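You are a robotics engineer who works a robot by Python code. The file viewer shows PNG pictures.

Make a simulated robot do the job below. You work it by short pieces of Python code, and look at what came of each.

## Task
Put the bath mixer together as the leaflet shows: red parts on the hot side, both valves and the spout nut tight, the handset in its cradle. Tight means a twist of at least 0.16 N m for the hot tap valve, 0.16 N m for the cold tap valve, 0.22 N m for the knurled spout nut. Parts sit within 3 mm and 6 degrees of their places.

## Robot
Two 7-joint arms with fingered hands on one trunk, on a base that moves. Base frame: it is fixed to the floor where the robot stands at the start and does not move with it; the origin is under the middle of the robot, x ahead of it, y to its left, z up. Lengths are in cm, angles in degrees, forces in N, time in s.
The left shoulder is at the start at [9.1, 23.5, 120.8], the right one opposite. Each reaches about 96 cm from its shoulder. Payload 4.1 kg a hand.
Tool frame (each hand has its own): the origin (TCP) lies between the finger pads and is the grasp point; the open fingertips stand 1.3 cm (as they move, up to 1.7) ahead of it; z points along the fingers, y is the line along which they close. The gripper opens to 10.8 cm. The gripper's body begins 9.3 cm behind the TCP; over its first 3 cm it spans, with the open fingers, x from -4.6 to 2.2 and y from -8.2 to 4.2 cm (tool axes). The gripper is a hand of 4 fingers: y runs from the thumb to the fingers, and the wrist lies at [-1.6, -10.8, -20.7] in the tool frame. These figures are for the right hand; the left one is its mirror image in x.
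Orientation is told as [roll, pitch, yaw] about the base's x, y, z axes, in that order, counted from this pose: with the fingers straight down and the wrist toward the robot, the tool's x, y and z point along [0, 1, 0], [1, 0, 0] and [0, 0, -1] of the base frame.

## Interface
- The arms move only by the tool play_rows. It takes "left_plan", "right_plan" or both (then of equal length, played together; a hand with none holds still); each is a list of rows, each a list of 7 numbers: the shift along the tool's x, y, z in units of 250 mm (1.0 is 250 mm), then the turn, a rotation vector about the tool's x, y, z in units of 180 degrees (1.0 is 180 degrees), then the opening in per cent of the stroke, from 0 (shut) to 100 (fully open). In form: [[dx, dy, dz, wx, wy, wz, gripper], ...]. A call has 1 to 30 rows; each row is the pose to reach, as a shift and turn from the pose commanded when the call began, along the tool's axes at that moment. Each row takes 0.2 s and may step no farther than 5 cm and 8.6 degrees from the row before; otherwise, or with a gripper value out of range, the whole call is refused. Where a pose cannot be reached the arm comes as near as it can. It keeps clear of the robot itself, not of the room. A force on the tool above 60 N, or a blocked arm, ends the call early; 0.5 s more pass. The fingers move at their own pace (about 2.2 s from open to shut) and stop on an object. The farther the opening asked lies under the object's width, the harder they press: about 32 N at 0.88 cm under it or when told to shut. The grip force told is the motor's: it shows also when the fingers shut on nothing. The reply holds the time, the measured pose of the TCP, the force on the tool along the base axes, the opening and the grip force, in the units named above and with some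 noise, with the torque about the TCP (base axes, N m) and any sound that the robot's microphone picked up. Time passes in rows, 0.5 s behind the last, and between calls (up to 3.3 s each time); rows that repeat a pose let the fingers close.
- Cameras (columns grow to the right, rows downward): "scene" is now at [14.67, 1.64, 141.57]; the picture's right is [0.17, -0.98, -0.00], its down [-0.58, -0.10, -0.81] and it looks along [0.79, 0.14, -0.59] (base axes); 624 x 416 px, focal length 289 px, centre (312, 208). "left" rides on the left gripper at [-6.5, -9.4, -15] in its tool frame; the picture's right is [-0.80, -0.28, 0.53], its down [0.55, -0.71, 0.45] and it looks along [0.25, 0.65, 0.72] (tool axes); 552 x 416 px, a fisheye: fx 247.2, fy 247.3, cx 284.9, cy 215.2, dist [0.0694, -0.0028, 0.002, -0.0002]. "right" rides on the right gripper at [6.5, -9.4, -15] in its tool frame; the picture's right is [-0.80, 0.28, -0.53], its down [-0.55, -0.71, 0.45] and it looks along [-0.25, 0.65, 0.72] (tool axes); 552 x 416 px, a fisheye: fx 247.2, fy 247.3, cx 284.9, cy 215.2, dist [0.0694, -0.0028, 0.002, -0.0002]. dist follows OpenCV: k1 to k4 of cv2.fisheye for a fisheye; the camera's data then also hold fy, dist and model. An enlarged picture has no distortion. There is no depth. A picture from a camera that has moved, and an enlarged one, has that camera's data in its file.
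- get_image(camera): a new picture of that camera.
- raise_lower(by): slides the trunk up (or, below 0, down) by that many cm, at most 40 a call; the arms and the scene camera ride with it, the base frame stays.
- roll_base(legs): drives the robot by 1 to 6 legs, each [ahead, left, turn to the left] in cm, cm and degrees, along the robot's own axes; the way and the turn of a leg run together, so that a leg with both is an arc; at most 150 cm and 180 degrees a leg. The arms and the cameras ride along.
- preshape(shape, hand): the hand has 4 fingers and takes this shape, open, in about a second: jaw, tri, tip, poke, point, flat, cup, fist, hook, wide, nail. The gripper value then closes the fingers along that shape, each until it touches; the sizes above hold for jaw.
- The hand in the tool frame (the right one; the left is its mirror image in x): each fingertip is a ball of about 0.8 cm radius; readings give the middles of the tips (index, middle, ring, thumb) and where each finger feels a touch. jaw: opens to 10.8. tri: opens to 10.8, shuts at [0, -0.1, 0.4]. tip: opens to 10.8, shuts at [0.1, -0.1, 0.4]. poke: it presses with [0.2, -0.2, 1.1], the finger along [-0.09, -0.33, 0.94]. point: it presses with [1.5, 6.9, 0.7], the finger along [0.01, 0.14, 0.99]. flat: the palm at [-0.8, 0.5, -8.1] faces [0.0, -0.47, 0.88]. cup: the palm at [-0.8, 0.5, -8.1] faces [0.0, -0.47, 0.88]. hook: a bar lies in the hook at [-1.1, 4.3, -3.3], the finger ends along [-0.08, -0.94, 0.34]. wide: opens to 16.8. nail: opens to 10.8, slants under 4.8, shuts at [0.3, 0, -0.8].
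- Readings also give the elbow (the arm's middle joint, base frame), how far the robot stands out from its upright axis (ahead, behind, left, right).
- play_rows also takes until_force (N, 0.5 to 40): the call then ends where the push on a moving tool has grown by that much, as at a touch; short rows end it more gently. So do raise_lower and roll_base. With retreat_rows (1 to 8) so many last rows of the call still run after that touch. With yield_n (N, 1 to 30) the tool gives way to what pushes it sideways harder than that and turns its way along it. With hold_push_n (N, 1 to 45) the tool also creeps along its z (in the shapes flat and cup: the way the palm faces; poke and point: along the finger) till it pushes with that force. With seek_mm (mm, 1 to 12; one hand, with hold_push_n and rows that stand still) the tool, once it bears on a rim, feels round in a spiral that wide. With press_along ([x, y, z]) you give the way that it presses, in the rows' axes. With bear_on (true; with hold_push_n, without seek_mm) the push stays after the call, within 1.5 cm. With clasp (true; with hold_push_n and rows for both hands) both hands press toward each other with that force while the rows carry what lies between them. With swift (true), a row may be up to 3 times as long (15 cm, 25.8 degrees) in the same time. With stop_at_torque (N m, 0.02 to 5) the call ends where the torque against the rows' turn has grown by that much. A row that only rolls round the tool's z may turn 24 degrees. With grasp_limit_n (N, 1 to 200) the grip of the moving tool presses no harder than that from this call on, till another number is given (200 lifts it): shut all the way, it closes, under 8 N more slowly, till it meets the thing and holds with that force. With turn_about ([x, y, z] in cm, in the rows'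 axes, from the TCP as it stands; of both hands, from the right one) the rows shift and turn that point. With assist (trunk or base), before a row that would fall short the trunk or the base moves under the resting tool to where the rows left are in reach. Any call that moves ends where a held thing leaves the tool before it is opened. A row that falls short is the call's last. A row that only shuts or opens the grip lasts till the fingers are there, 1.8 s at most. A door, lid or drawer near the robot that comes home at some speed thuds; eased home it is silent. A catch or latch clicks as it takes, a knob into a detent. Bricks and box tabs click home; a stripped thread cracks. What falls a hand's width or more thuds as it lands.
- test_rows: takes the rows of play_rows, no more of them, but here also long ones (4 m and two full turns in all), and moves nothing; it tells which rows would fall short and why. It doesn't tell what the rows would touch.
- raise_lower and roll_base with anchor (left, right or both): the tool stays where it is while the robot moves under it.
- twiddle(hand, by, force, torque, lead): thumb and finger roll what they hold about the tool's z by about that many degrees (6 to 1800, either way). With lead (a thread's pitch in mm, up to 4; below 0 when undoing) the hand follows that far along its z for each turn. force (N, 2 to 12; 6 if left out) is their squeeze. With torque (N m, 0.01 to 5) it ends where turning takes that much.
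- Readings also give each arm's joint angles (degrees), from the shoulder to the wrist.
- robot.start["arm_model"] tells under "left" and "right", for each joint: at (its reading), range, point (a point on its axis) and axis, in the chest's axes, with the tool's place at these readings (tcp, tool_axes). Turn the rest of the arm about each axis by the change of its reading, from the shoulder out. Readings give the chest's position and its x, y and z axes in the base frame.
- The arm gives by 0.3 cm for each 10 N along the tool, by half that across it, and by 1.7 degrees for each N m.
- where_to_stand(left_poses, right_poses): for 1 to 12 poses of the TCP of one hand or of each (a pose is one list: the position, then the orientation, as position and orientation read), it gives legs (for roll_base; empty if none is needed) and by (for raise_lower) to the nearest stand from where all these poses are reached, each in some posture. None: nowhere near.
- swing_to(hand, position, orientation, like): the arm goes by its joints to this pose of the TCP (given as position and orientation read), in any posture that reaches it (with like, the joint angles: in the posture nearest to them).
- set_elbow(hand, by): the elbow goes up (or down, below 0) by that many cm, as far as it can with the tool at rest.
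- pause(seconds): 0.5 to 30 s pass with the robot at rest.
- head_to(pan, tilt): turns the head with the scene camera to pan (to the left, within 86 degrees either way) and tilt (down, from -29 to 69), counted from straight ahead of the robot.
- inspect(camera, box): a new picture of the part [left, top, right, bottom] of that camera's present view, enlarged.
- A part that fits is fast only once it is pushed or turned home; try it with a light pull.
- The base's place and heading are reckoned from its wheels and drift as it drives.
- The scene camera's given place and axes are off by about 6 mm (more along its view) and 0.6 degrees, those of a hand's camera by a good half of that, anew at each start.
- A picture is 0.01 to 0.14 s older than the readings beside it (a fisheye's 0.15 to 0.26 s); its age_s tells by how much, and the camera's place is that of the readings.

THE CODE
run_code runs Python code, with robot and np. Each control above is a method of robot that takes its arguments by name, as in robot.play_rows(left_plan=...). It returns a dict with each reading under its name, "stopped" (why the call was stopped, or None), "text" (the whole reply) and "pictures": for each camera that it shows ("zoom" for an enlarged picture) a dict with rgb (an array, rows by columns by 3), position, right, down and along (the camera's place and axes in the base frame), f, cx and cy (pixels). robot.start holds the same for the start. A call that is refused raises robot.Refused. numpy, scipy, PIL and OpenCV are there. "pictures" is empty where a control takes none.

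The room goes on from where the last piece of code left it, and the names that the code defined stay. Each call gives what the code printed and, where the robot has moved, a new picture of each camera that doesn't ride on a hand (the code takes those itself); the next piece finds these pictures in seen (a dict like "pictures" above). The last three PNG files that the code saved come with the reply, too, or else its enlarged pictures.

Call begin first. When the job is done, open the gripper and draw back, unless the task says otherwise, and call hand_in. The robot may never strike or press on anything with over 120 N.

Request:
begin()

```text
The code runs in /workdir/runs/start0.
time_s: 0.0
left_position: [60.11, 30.48, 125.65]
left_orientation: [-0.1, 0.0, 0.0]
left_force: [-0.1, 0.6, 0.1]
left_moment: [-0.02, -0.01, -0.02]
left_grip_width: 10.72
left_grip_force: 0.0
left_shape: jaw
left_fingertips: [[-0.96, 6.11, 0.4], [1.06, 6.22, 0.41], [2.89, 6.14, 0.0], [0.78, -6.1, 0.21]]
left_joint angles: [72.1, 71.3, -27.3, 118.3, 78.4, -103.6, 56.3]
left_elbow: [32.41, 53.91, 125.12]
right_position: [59.4, -20.6, 125.56]
right_orientation: [-0.1, 0.0, -0.1]
right_force: [0.0, -0.7, -0.1]
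right_moment: [-0.04, -0.01, 0.01]
right_grip_width: 10.78
right_grip_force: 0.0
right_shape: jaw
right_fingertips: [[0.88, 6.12, 0.4], [-1.03, 6.23, 0.38], [-2.87, 6.24, -0.04], [-0.67, -6.14, 0.16]]
right_joint angles: [86.8, 64.7, -38.8, 99.0, -103.7, 102.0, -131.7]
right_elbow: [36.65, -48.72, 130.14]
trunk travel left (down, up): [-70.0, 24.0]
robot x, y, heading: [0.22, -0.01, -0.0]
stands out: [68.3, 28.9, 61.8, 56.9]
chest position: [0.43, 0.06, 119.25]
chest axes: [[1.0, 0.0, -0.0041], [0.0, 1.0, -0.0003], [0.0041, 0.0003, 1.0]]
head pan, tilt: [10.0, 36.0]
at 0 s; pictures: scene
```

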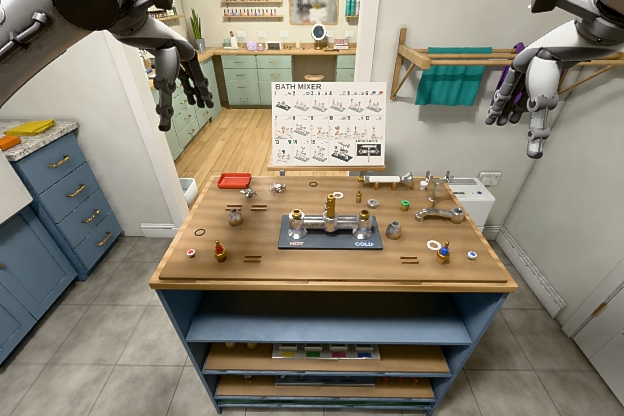

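```python
from PIL import Image
import json
def save(p,name,scale=1):
    im=Image.fromarray(p['rgb'])
    if scale!=1: im=im.resize((int(im.width*scale),int(im.height*scale)),Image.LANCZOS)
    im.save(name)
r=robot.inspect(camera='scene',box=[266,78,392,170]); p=r['pictures']['zoom']; print(p['rgb'].shape, {k:v for k,v in p.items() if k!='rgb'}); save(p,'leaf.png')
r=robot.inspect(camera='scene',box=[160,160,340,280]); save(r['pictures']['zoom'],'a.png')
r=robot.inspect(camera='scene',box=[320,160,500,280]); save(r['pictures']['zoom'],'b.png')
print(robot.start.keys())
print(robot.start['arm_model'])
```

```text
(416, 624, 3) {'position': array([ 14.67,   1.64, 141.57]), 'right': array([ 1.734e-01, -9.848e-01, -4.000e-04]), 'down': array([-0.5824, -0.1022, -0.8065]), 'along': array([ 0.7942,  0.1401, -0.5913]), 'f': 1305.3, 'cx': 235.1, 'cy': 587.8, 'age_s': 0.042}
dict_keys(['stopped', 'text', 'time_s', 'left_position', 'left_orientation', 'left_force', 'left_moment', 'left_grip_width', 'left_grip_force', 'left_shape', 'left_fingertips', 'left_joint angles', 'left_elbow', 'right_position', 'right_orientation', 'right_force', 'right_moment', 'right_grip_width', 'right_grip_force', 'right_shape', 'right_fingertips', 'right_joint angles', 'right_elbow', 'trunk travel left (down, up)', 'robot x, y, heading', 'stands out', 'chest position', 'chest axes', 'head pan, tilt', 'pictures', 'arm_model'])
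{'left': {'at': [72.08, 71.28, -27.32, 118.27, 78.37, -103.59, 56.28], 'range': [[-66.0, 170.0], [-23.0, 147.0], [-147.0, 147.0], [2.0, 144.0], [-164.0, 164.0], [-115.0, 115.0], [-172.0, 172.0]], 'point': [[6.51, 16.53, 0.06], [8.57, 23.45, 1.51], [14.98, 32.95, 2.31], [31.9, 53.62, 6.13], [37.4, 46.67, 12.68], [48.12, 32.13, 27.52], [51.46, 32.13, 23.15]], 'axis': [[0.0012, -0.9553, -0.2958], [0.3039, -0.2814, 0.9102], [-0.5578, -0.8271, -0.0695], [0.5467, -0.3031, -0.7805], [-0.2858, 0.8087, -0.5142], [-0.6607, -0.5549, -0.5055], [-0.6075, -0.0003, 0.7943]], 'slides': [False, False, False, False, False, False, False], 'tcp': [59.09, 30.52, 6.9], 'tool_axes': [[0.0, 1.0, 0.0003], [1.0, 0.0, 0.0072], [0.0072, 0.0003, -1.0]]}, 'right': {'at': [86.83, 64.74, -38.78, 98.98, -103.72, 101.96, -131.71], 'range': [[-66.0, 170.0], [-23.0, 147.0], [-147.0, 147.0], [2.0, 144.0], [-164.0, 164.0], [-115.0, 115.0], [-172.0, 172.0]], 'point': [[6.51, -16.6, 0.05], [8.67, -23.35, 2.02], [16.4, -31.58, 4.15], [36.03, -48.79, 10.99], [42.5, -43.0, 17.78], [47.41, -22.27, 27.4], [50.75, -22.27, 23.03]], 'axis': [[-0.0012, -0.9554, 0.2952], [-0.0513, -0.2948, -0.9542], [0.6732, -0.716, 0.185], [-0.5429, -0.3087, 0.781], [0.3908, 0.7303, 0.5603], [-0.5934, 0.6653, -0.4531], [0.6074, 0.0006, -0.7944]], 'slides': [False, False, False, False, False, False, False], 'tcp': [58.38, -20.63, 6.78], 'tool_axes': [[-0.0005, 1.0, 0.0004], [1.0, 0.0005, 0.007], [0.007, 0.0004, -1.0]]}}
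at 0 s; pictures: leaf.png, a.png, b.png
```

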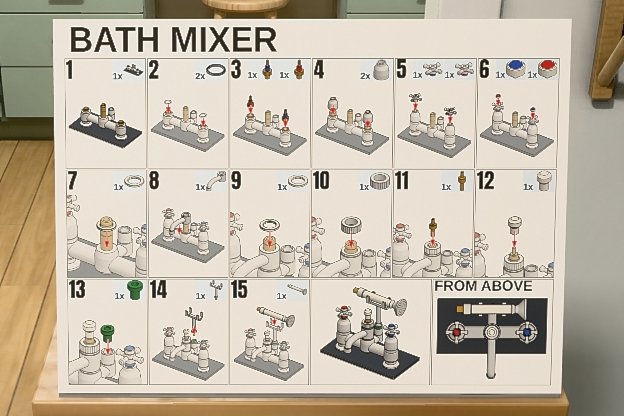

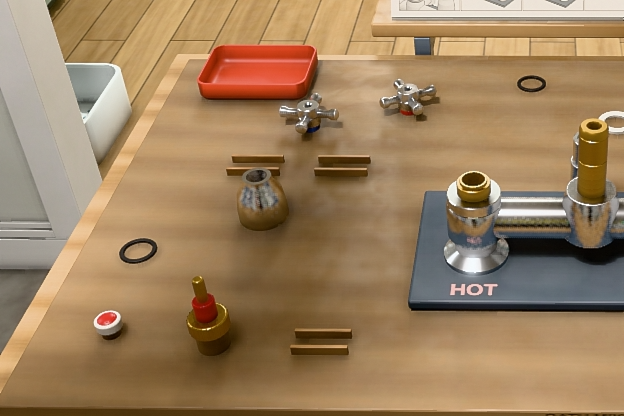

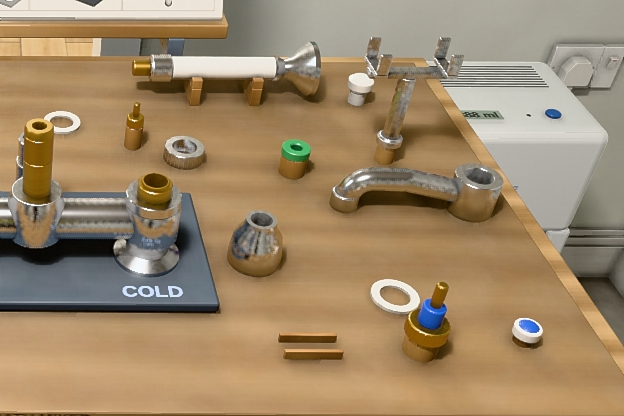

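```python
def zoom(cam,box,name=None,scale=1):
    r=robot.inspect(camera=cam,box=box); p=r['pictures']['zoom']
    if name: save(p,name,scale)
    return p
zoom('scene',[276,88,332,126],'a.png',1.5)
zoom('scene',[326,88,384,126],'b.png',1.5)
zoom('scene',[276,112,332,168],'c.png',1.5)
```

```text
at 0 s; pictures: a.png, b.png, c.png
```

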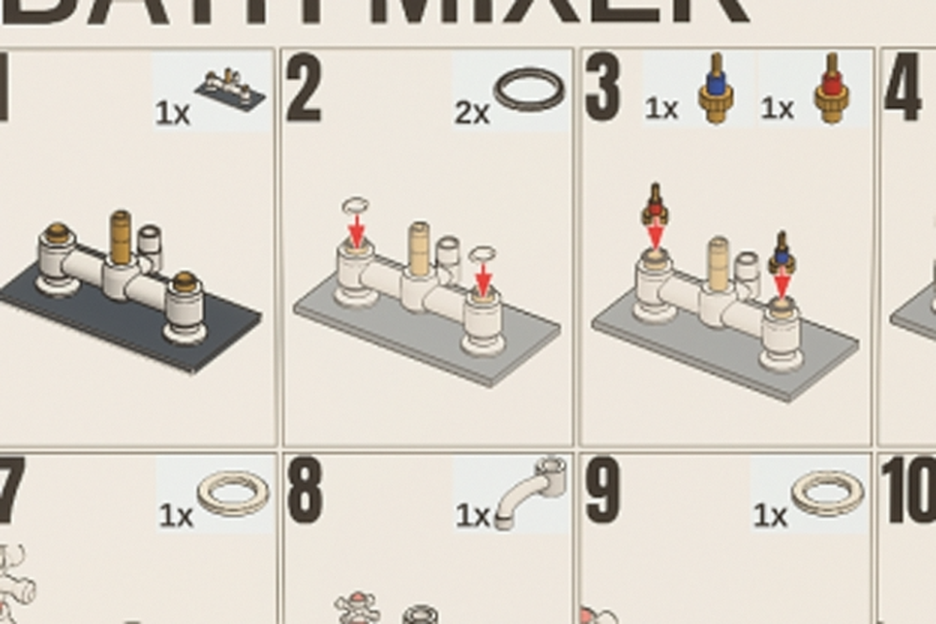

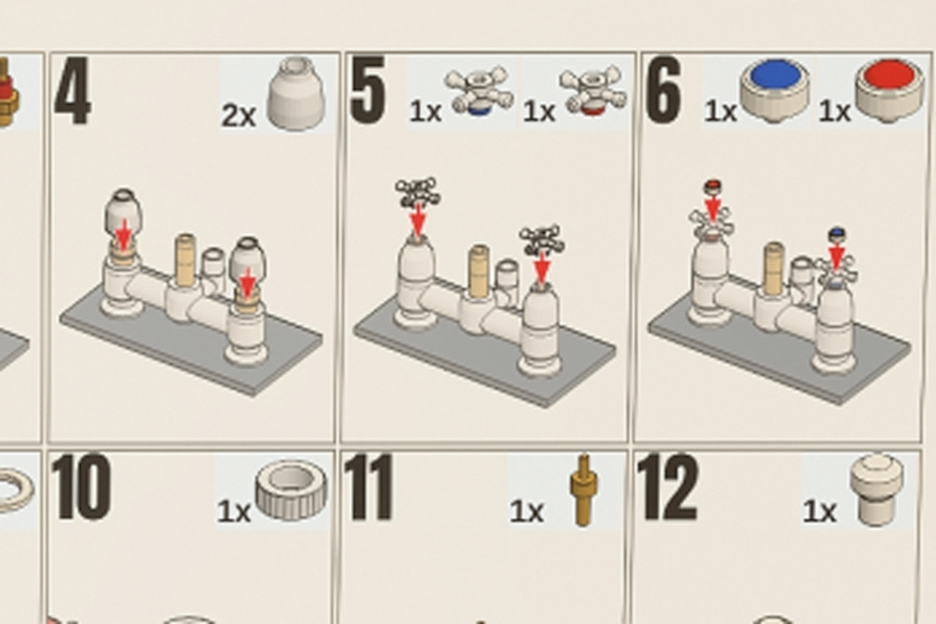

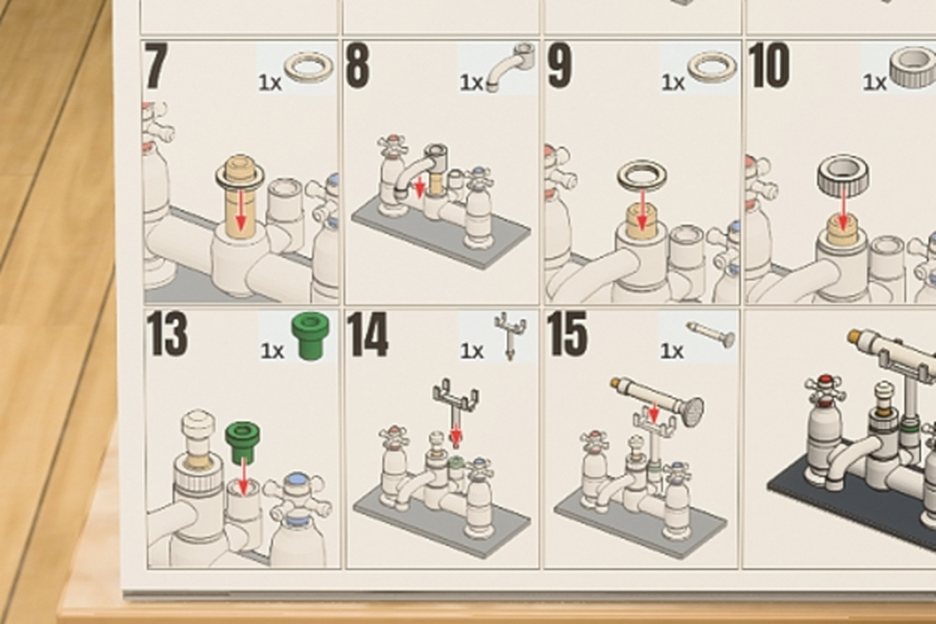

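```python
zoom('scene',[326,112,384,168],'a.png',1.5)
zoom('scene',[328,140,384,168],'b.png',1.5)
zoom('scene',[274,185,386,255],'c.png',1.5)
import time
```

```text
at 0 s; pictures: a.png, b.png, c.png
```

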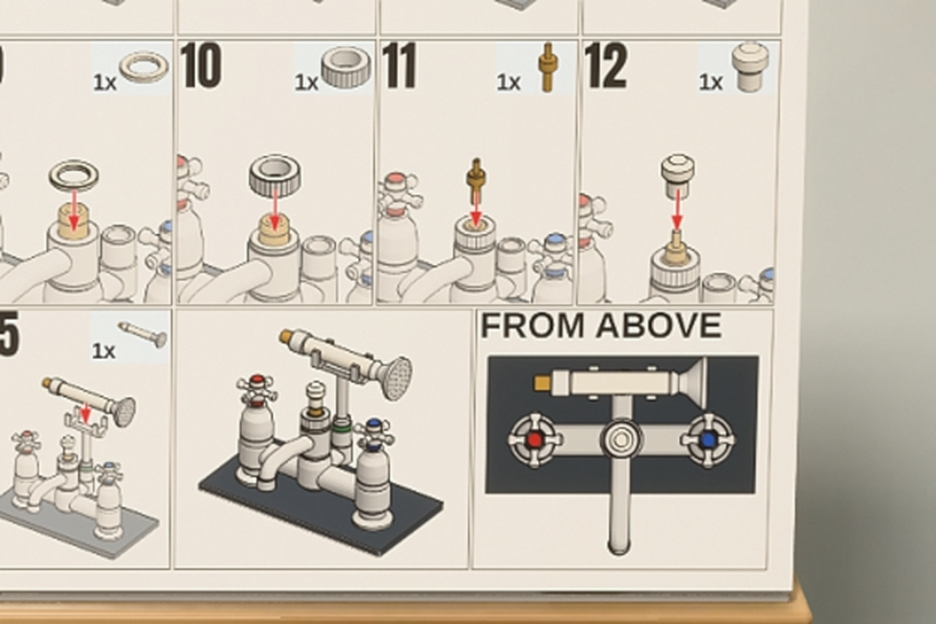

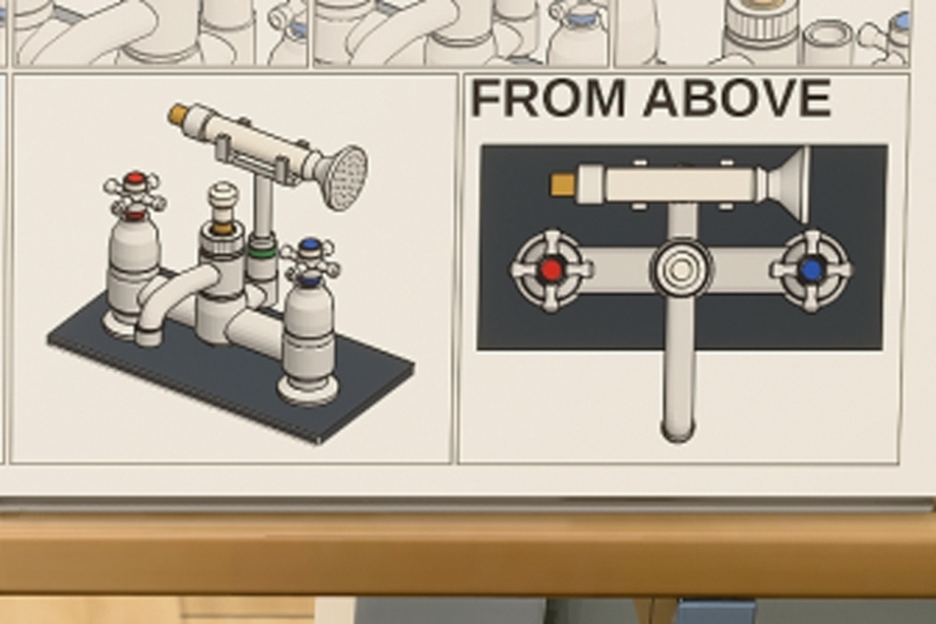

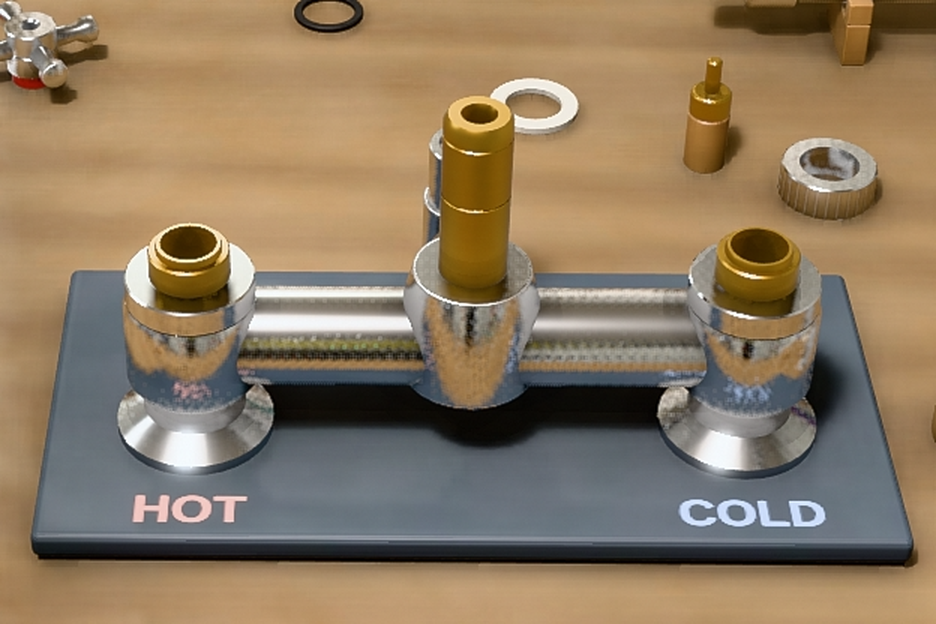

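```python
import cv2
from scipy.spatial.transform import Rotation as Rot
np.set_printoptions(precision=3,suppress=True,linewidth=160)
R0=np.array([[0,1,0],[1,0,0],[0,0,-1.]]).T
def ori2R(o): return Rot.from_euler('xyz',o,degrees=True).as_matrix()@R0
def R2ori(R): return Rot.from_matrix(R@R0.T).as_euler('xyz',degrees=True)
def ray(p,u,v):
    if 'dist' in p and p['dist'] is not None:
        K=np.array([[p['f'],0,p['cx']],[0,p.get('fy',p['f']),p['cy']],[0,0,1.]])
        x,y=cv2.fisheye.undistortPoints(np.array([[[u,v]]],float),K,np.array(p['dist'],float))[0,0]
    else:
        x=(u-p['cx'])/p['f']; y=(v-p['cy'])/p['f']
    d=np.array(p['along'])+x*np.array(p['right'])+y*np.array(p['down'])
    return np.array(p['position'],float),d/np.linalg.norm(d)
def proj(p,P):
    d=np.array(P,float)-np.array(p['position'])
    x,y,z=d@p['right'],d@p['down'],d@p['along']
    if 'dist' in p and p['dist'] is not None:
        r=np.hypot(x,y); th=np.arctan2(r,z); k=p['dist']
        td=th*(1+k[0]*th**2+k[1]*th**4+k[2]*th**6+k[3]*th**8)
        return np.array([p['cx']+p['f']*td*x/max(r,1e-9),p['cy']+p.get('fy',p['f'])*td*y/max(r,1e-9)])
    return np.array([p['cx']+p['f']*x/z,p['cy']+p['f']*y/z])
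def onz(p,u,v,z):
    o,d=ray(p,u,v); return o+d*(z-o[2])/d[2]
def tri(rays):
    A=np.zeros((3,3));b=np.zeros(3)
    for o,d in rays:
        M=np.eye(3)-np.outer(d,d);A+=M;b+=M@o
    P=np.linalg.solve(A,b)
    return P,[float(np.linalg.norm(np.cross(P-o,d))) for o,d in rays]
rl=robot.get_image(camera='left'); pl=rl['pictures']['left']
rr=robot.get_image(camera='right'); pr=rr['pictures']['right']
print({k:v for k,v in pl.items() if k!='rgb'})
print(rr['text'])
save(pl,'a.png',2);save(pr,'b.png',2)
ps0=robot.start['pictures']['scene']; save(ps0,'c.png',2)
```

```text
{'position': array([ 50.85,  24.13, 140.64]), 'right': array([-0.282, -0.799, -0.531]), 'down': array([-0.708,  0.547, -0.447]), 'along': array([ 0.648,  0.249, -0.72 ]), 'f': 247.2, 'cx': 284.9, 'cy': 215.2, 'fy': 247.3, 'dist': array([ 0.069, -0.003,  0.002, -0.   ]), 'model': 'fisheye', 'age_s': 0.237}
taken
at 0 s; pictures: a.png, b.png, c.png
```

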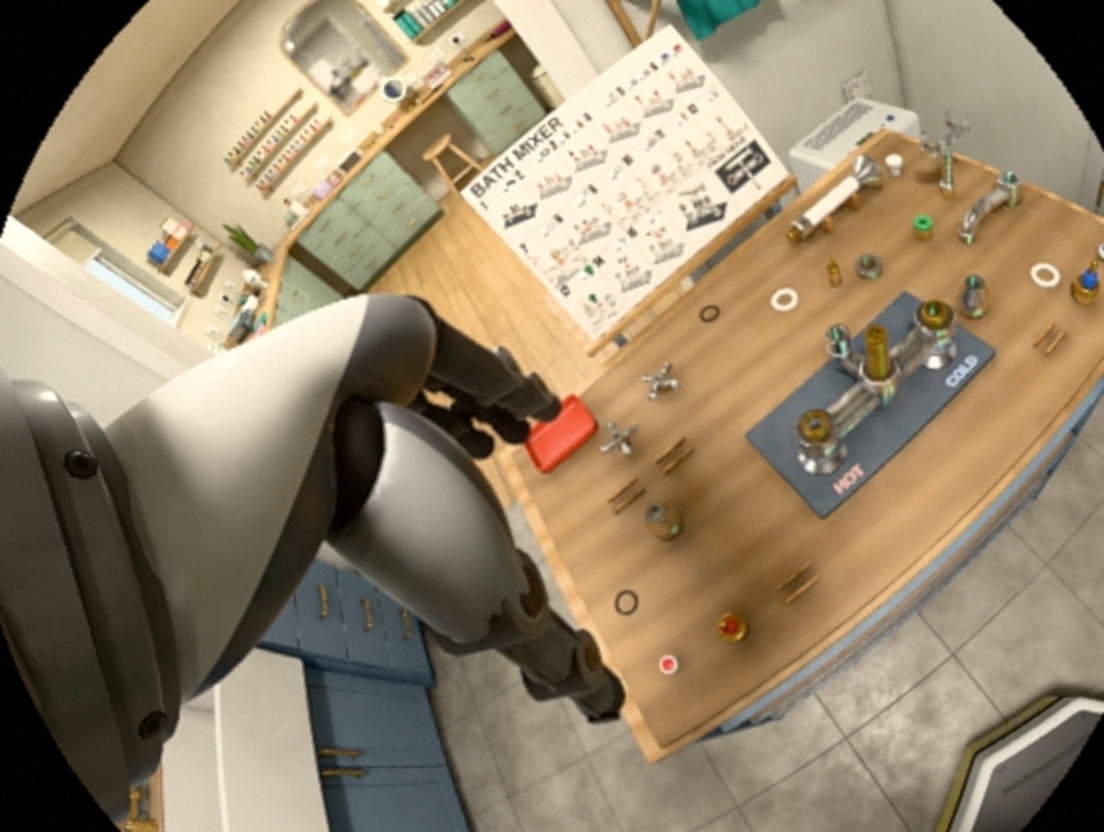

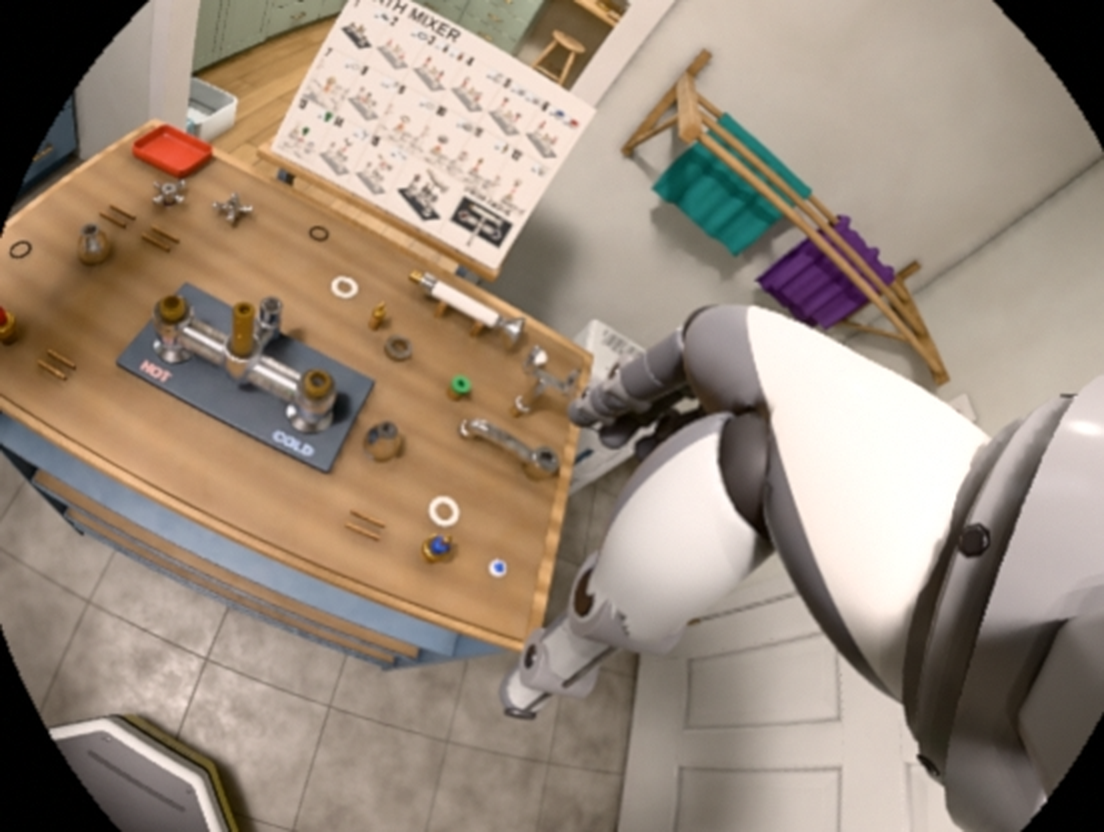

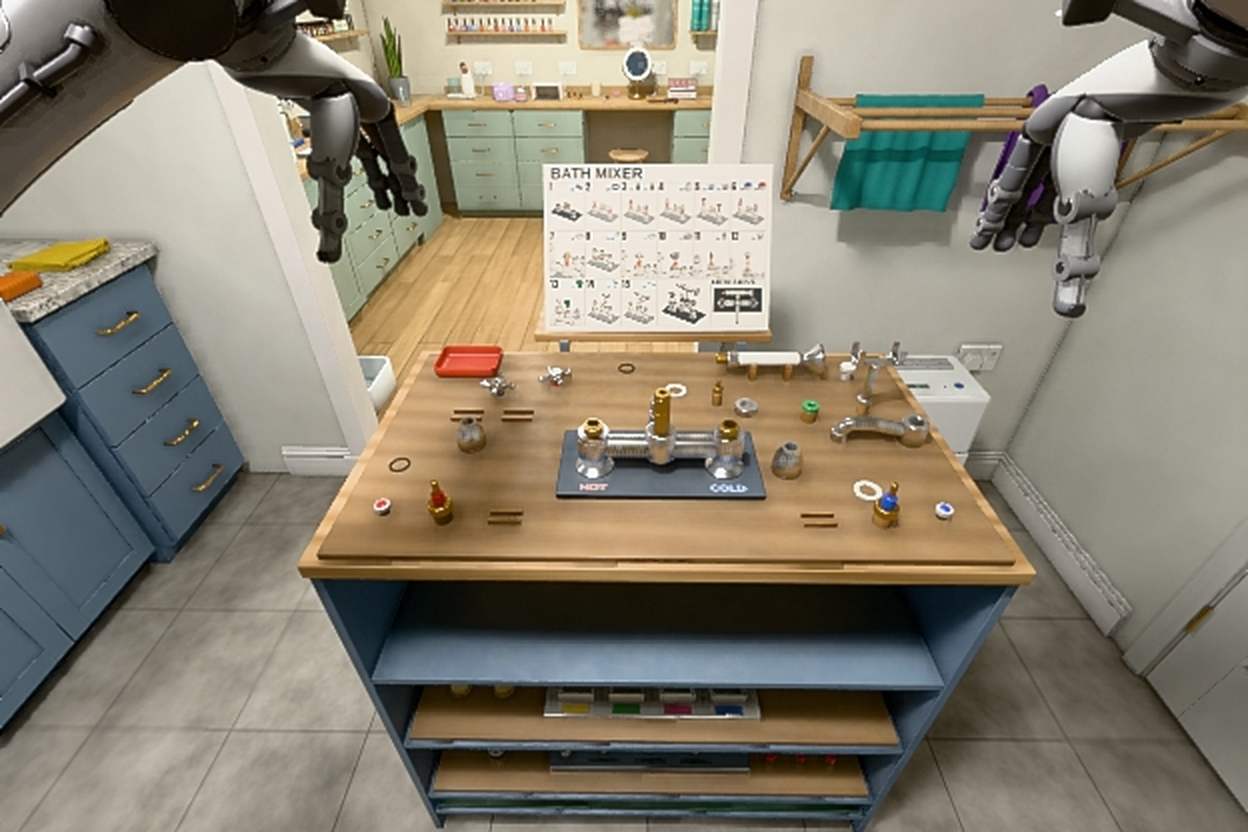

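```python
pts={'oring_back':[(710,313),(318,233),(626,368)],'washer_back':[(785,299),(344,287),(676,390)],'washer_R':[(1045,275),(444,511),(868,490)],
'oringL':[(626,602),(20,249),(400,464)],'post':[(876,331),(244,309),(662,392)],'hot':[(815,422),(172,305),(593,425)],'cold':[(935,310),(318,381),(728,426)],
'plateFL':[(823,515),(118,362),(557,493)],'plateFR':[(995,352),(328,470),(766,495)]}
for k,(a,b,c) in pts.items():
    rs=[ray(p,(u+.5)/2-.5,(v+.5)/2-.5) for p,(u,v) in zip((pl,pr,ps0),(a,b,c))]
    print(k,*tri(rs))
```

```text
oring_back [102.422  16.119  87.221] [0.4025014046175615, 0.33065633826448537, 0.7119292893366317]
washer_back [96.38   6.637 87.464] [0.27079733355599955, 0.31824269556616985, 0.5659869250353851]
washer_R [ 75.938 -21.045  87.921] [0.22408087642186844, 0.36563110359550627, 0.4024373684999012]
oringL [71.76  44.636 86.206] [0.16487151873313521, 0.135258580838056, 0.27369837474936776]
post [ 75.525   6.972 100.775] [0.28819792172664604, 0.3214694491780601, 0.5645557250409888]
hot [74.307 15.924 95.196] [0.24727138092851952, 0.274985775600498, 0.48857613239996117]
cold [76.806 -1.875 95.526] [0.27009596298941035, 0.4145859010723448, 0.6121850549275827]
plateFL [68.418 19.836 87.617] [0.22732334309663862, 0.29992795052774046, 0.4573368259951748]
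plateFR [72.239 -7.468 88.229] [0.32992527003932537, 0.3813504479899069, 0.3546699142007962]
at 0 s; pictures: none, as the robot has not moved
```

```python
for n,(u,v) in {'FL':(299,568),'FR':(1036,573),'BL':(420,352)}.items(): print(n,onz(ps0,u/2,v/2,86.3))
print(tri([ray(pl,655/2,760/2),ray(ps0,299/2,568/2)]))
print(tri([ray(pr,537/2,648/2),ray(ps0,1036/2,573/2)]))
for z in (10,20,30):
    print(z,onz(pl,975/2,762/2,z),onz(pl,1060/2,698/2,z),onz(pr,215/2,765/2,z),onz(pr,125/2,716/2,z))
def P(x,y,z,yaw=8): return [x,y,z,0,0,yaw]
print(robot.where_to_stand(left_poses=[P(102.4,16,87),P(72,44.6,87),P(75,16,110),P(77,-2,110),P(95,35,88)],right_poses=[P(96,6.6,87),P(76,-21,87),P(75.5,7,115),P(105,-22,90)])['text'])
```

```text
FL [52.046 47.562 86.3  ]
FR [ 66.443 -38.601  86.3  ]
BL [102.515  56.646  86.3  ]
(array([53.238, 48.764, 84.614]), [0.18525498905430066, 0.18525498905429086])
(array([ 67.656, -39.702,  84.99 ]), [0.13425807214082974, 0.13425807214083524])
10 [23.532 11.866 10.   ] [ 25.088 -11.316  10.   ] [ 28.226 -11.902  10.   ] [27.159 10.554 10.   ]
20 [25.623 12.805 20.   ] [27.06  -8.603 20.   ] [ 29.904 -12.066  20.   ] [28.919  8.672 20.   ]
30 [27.714 13.743 30.   ] [29.032 -5.89  30.   ] [ 31.583 -12.229  30.   ] [30.68   6.789 30.   ]
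legs: [[30.0, 0.0, 0.0]]
by: 0.0
at 0 s; pictures: scene
```

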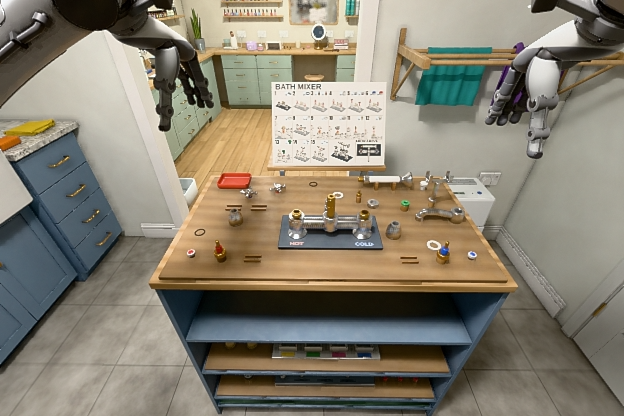

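```python
r=robot.roll_base(legs=[[0,0,9.3],[23.5,-5.3,0]]); print(r['text'])
r=robot.head_to(pan=0,tilt=48)
```

```text
time_s: 2.9
left_position: [78.09, 38.49, 125.82]
left_orientation: [0.0, 0.0, 9.3]
left_force: [-0.1, -0.3, 0.4]
left_moment: [0.01, 0.02, 0.05]
left_grip_width: 10.72
left_grip_force: 0.0
left_shape: jaw
left_fingertips: [[-0.96, 6.11, 0.4], [1.06, 6.22, 0.41], [2.89, 6.14, 0.0], [0.78, -6.1, 0.21]]
left_joint angles: [72.1, 71.4, -27.2, 118.4, 78.5, -103.7, 56.4]
left_elbow: [47.45, 56.8, 125.33]
right_position: [85.66, -12.08, 125.8]
right_orientation: [-0.1, 0.0, 9.2]
right_force: [-0.2, -0.2, 0.8]
right_moment: [-0.03, 0.0, 0.0]
right_grip_width: 10.78
right_grip_force: 0.0
right_shape: jaw
right_fingertips: [[0.88, 6.12, 0.4], [-1.03, 6.23, 0.38], [-2.87, 6.24, -0.04], [-0.67, -6.14, 0.16]]
right_joint angles: [86.9, 64.8, -38.7, 99.1, -103.6, 102.1, -131.6]
right_elbow: [67.91, -43.58, 129.98]
trunk travel left (down, up): [-70.0, 24.0]
robot x, y, heading: [23.87, -1.29, 9.6]
stands out: [68.0, 28.9, 61.8, 56.9]
chest position: [24.25, -1.26, 119.21]
chest axes: [[0.9869, 0.1611, -0.0023], [-0.1611, 0.9869, -0.0006], [0.0022, 0.001, 1.0]]
head pan, tilt: [10.0, 36.0]
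at 4 s; pictures: scene
```

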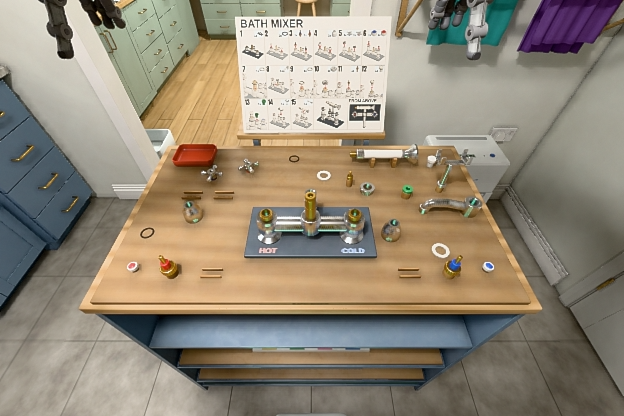

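```python
zoom('scene',[120,222,195,284],'a.png',1.5)
zoom('scene',[170,140,275,226],'b.png',1.5)
zoom('scene',[420,232,504,288],'c.png',1.5)
```

```text
at 4 s; pictures: a.png, b.png, c.png
```

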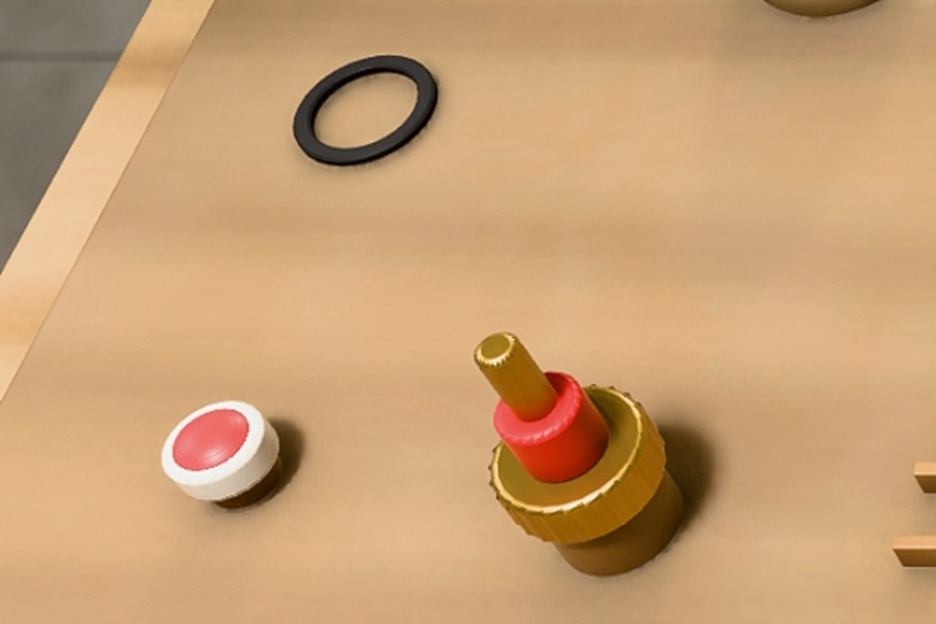

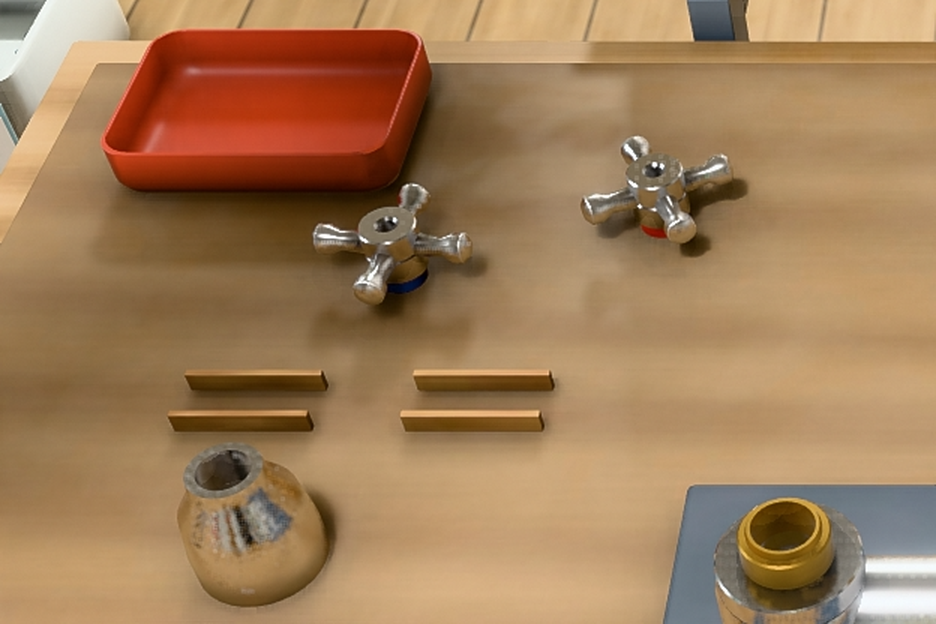

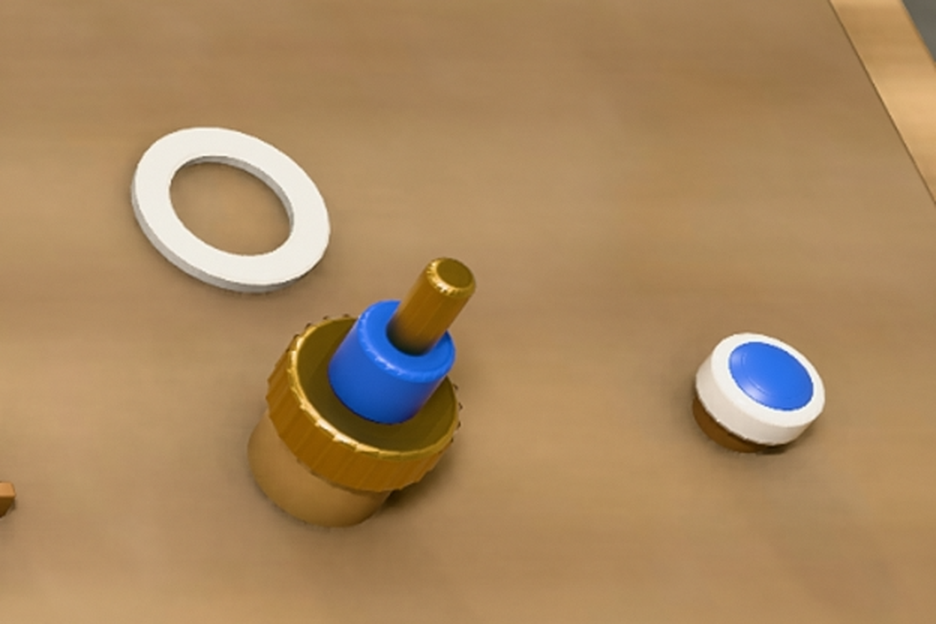

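```python
zoom('scene',[310,138,420,206],'a.png',1.7)
zoom('scene',[395,140,500,224],'b.png',1.7)
zoom('scene',[250,180,370,260],'c.png',1.7)
```

```text
at 4 s; pictures: a.png, b.png, c.png
```

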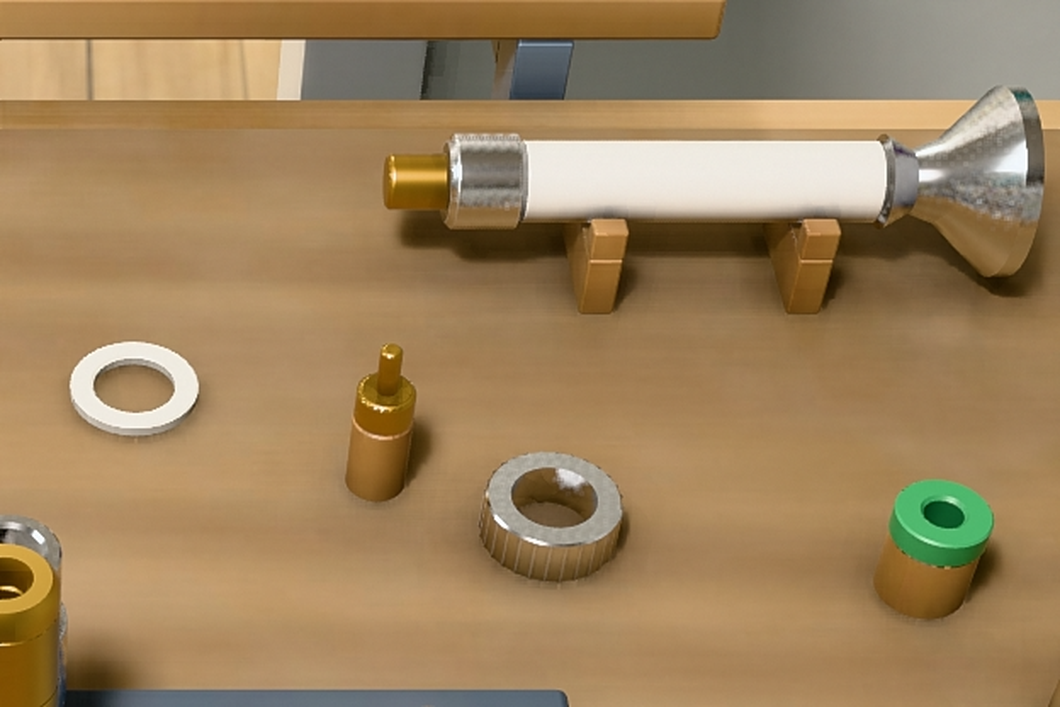

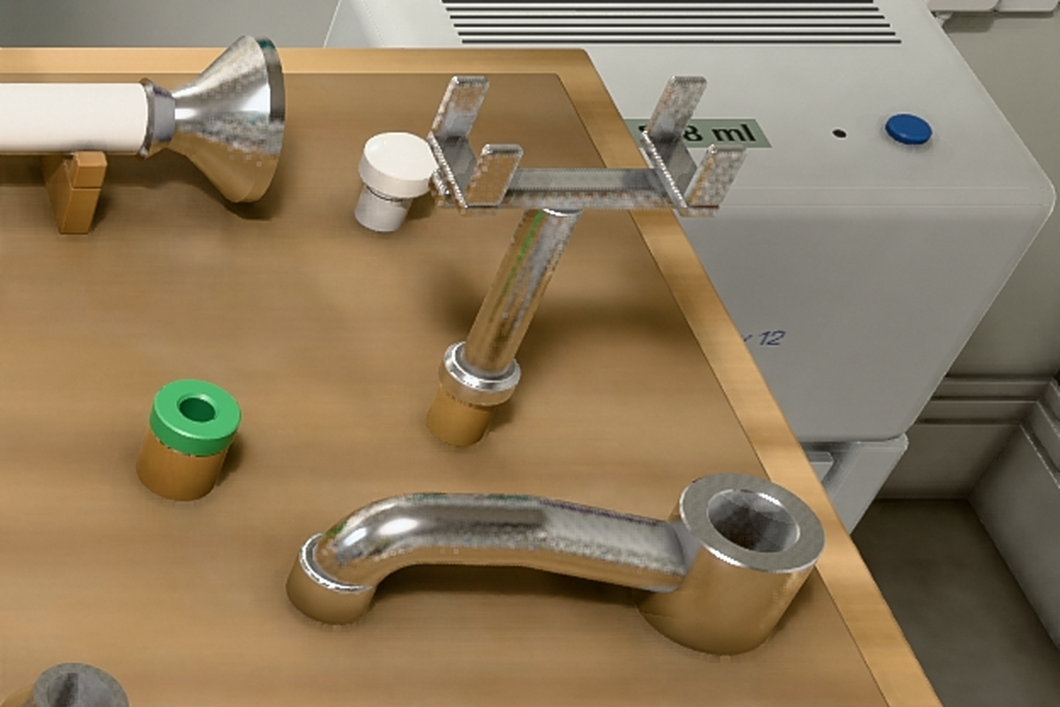

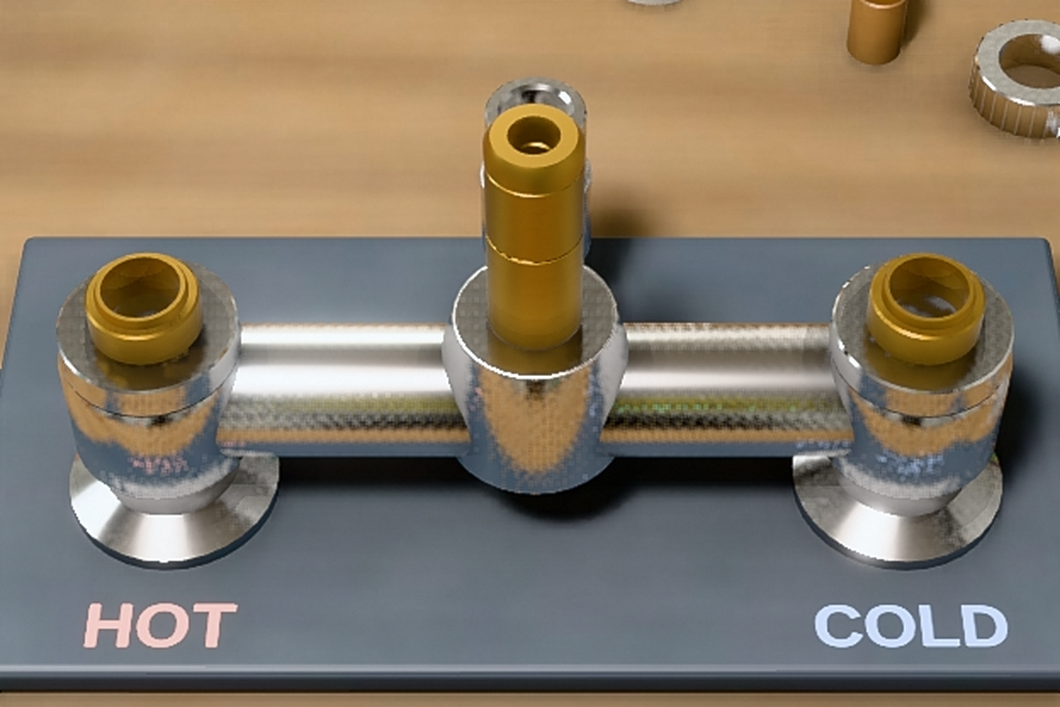

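```python
t0=time.time()
for i in range(4):
    r=robot.pause(seconds=0.5)
    print(r['right_position'],r['right_orientation'],r['right_force'],r['right_moment'])
    p=robot.get_image(camera='right')['pictures']['right']
    z=robot.inspect(camera='right',box=[100,200,200,270])['pictures']['zoom']
    R=ori2R(r['right_orientation'])
    print('  ',p['position'],p['along'].tolist(),R.T@(p['position']-np.array(r['right_position'])),R.T@p['along'])
    print('  ',z['position'],z['along'].tolist(),z['right'],z['f'],z['cx'],z['cy'],z['rgb'].shape)
    s=robot.get_image(camera='scene')['pictures']['scene']; print('  ',s['position'],s['along'].tolist())
print(time.time()-t0)
print(r['text'])
save(p,'a.png',2); save(z,'b.png')
```

```text
[85.92, -12.18, 125.67] [-0.1, 0.1, 9.2] [-0.8, -0.4, 0.5] [0.02, -0.03, 0.01]
   [ 75.75  -7.14 140.74] [0.6791, -0.1422, -0.7201] [  6.575  -9.26  -15.065] [-0.248  0.649  0.719]
   [ 75.75  -7.14 140.74] [0.6791, -0.1422, -0.7201] [ 0.409 -0.741  0.532] 1022.1 914.8 177.3 (552, 552, 3)
   [ 37.67   0.87 139.73] [0.6574, 0.1069, -0.7459]
[85.92, -12.18, 125.67] [-0.1, 0.1, 9.2] [-0.3, -0.7, 0.1] [0.0, 0.01, -0.02]
   [ 75.75  -7.15 140.74] [0.6791, -0.1423, -0.7201] [  6.565  -9.261 -15.065] [-0.248  0.649  0.719]
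   [ 75.75  -7.15 140.74] [0.6791, -0.1423, -0.7201] [ 0.409 -0.741  0.532] 1022.1 914.8 177.3 (552, 552, 3)
   [ 37.67   0.87 139.73] [0.6574, 0.107, -0.7459]
[85.92, -12.18, 125.67] [-0.1, 0.1, 9.2] [-0.4, -0.1, 0.6] [0.02, 0.01, -0.01]
   [ 75.75  -7.14 140.74] [0.6791, -0.1422, -0.7201] [  6.575  -9.26  -15.065] [-0.248  0.649  0.719]
   [ 75.75  -7.14 140.74] [0.6791, -0.1422, -0.7201] [ 0.409 -0.741  0.532] 1022.1 914.8 177.3 (552, 552, 3)
   [ 37.67   0.87 139.73] [0.6574, 0.107, -0.7459]
[85.92, -12.18, 125.67] [-0.1, 0.1, 9.2] [-0.1, 0.2, 0.4] [0.0, 0.0, 0.0]
   [ 75.75  -7.14 140.74] [0.6791, -0.1422, -0.7201] [  6.575  -9.26  -15.065] [-0.248  0.649  0.719]
   [ 75.75  -7.14 140.74] [0.6791, -0.1422, -0.7201] [ 0.409 -0.741  0.532] 1022.1 914.8 177.3 (552, 552, 3)
   [ 37.67   0.87 139.73] [0.6574, 0.107, -0.7459]
21.770158529281616
time_s: 6.0
left_position: [78.42, 38.51, 125.72]
left_orientation: [0.0, 0.1, 9.3]
left_force: [0.4, 1.1, 1.0]
left_mean force: [0.26, -0.23, 0.18]
left_moment: [0.0, 0.0, 0.02]
left_grip_width: 10.72
left_grip_force: 0.0
left_shape: jaw
left_fingertips: [[-0.96, 6.11, 0.4], [1.06, 6.22, 0.41], [2.89, 6.14, 0.0], [0.78, -6.1, 0.21]]
left_joint angles: [72.2, 71.3, -27.3, 118.3, 78.5, -103.7, 56.3]
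left_elbow: [47.16, 56.93, 125.37]
right_position: [85.92, -12.18, 125.67]
right_orientation: [-0.1, 0.1, 9.2]
right_force: [-0.1, 0.2, 0.4]
right_mean force: [0.11, -0.09, 0.04]
right_moment: [0.0, 0.0, 0.0]
right_grip_width: 10.78
right_grip_force: 0.0
right_shape: jaw
right_fingertips: [[0.88, 6.12, 0.4], [-1.03, 6.23, 0.38], [-2.87, 6.24, -0.04], [-0.67, -6.14, 0.16]]
right_joint angles: [86.9, 64.7, -38.8, 98.9, -103.6, 102.0, -131.8]
right_elbow: [68.28, -43.46, 130.18]
trunk travel left (down, up): [-70.0, 24.0]
robot x, y, heading: [23.86, -1.29, 9.6]
stands out: [68.3, 28.9, 61.7, 56.9]
chest position: [24.53, -1.33, 119.3]
chest axes: [[0.9869, 0.1611, -0.0041], [-0.1611, 0.9869, -0.0003], [0.004, 0.0009, 1.0]]
head pan, tilt: [0.0, 48.0]
at 6 s; pictures: scene, a.png, b.png
```

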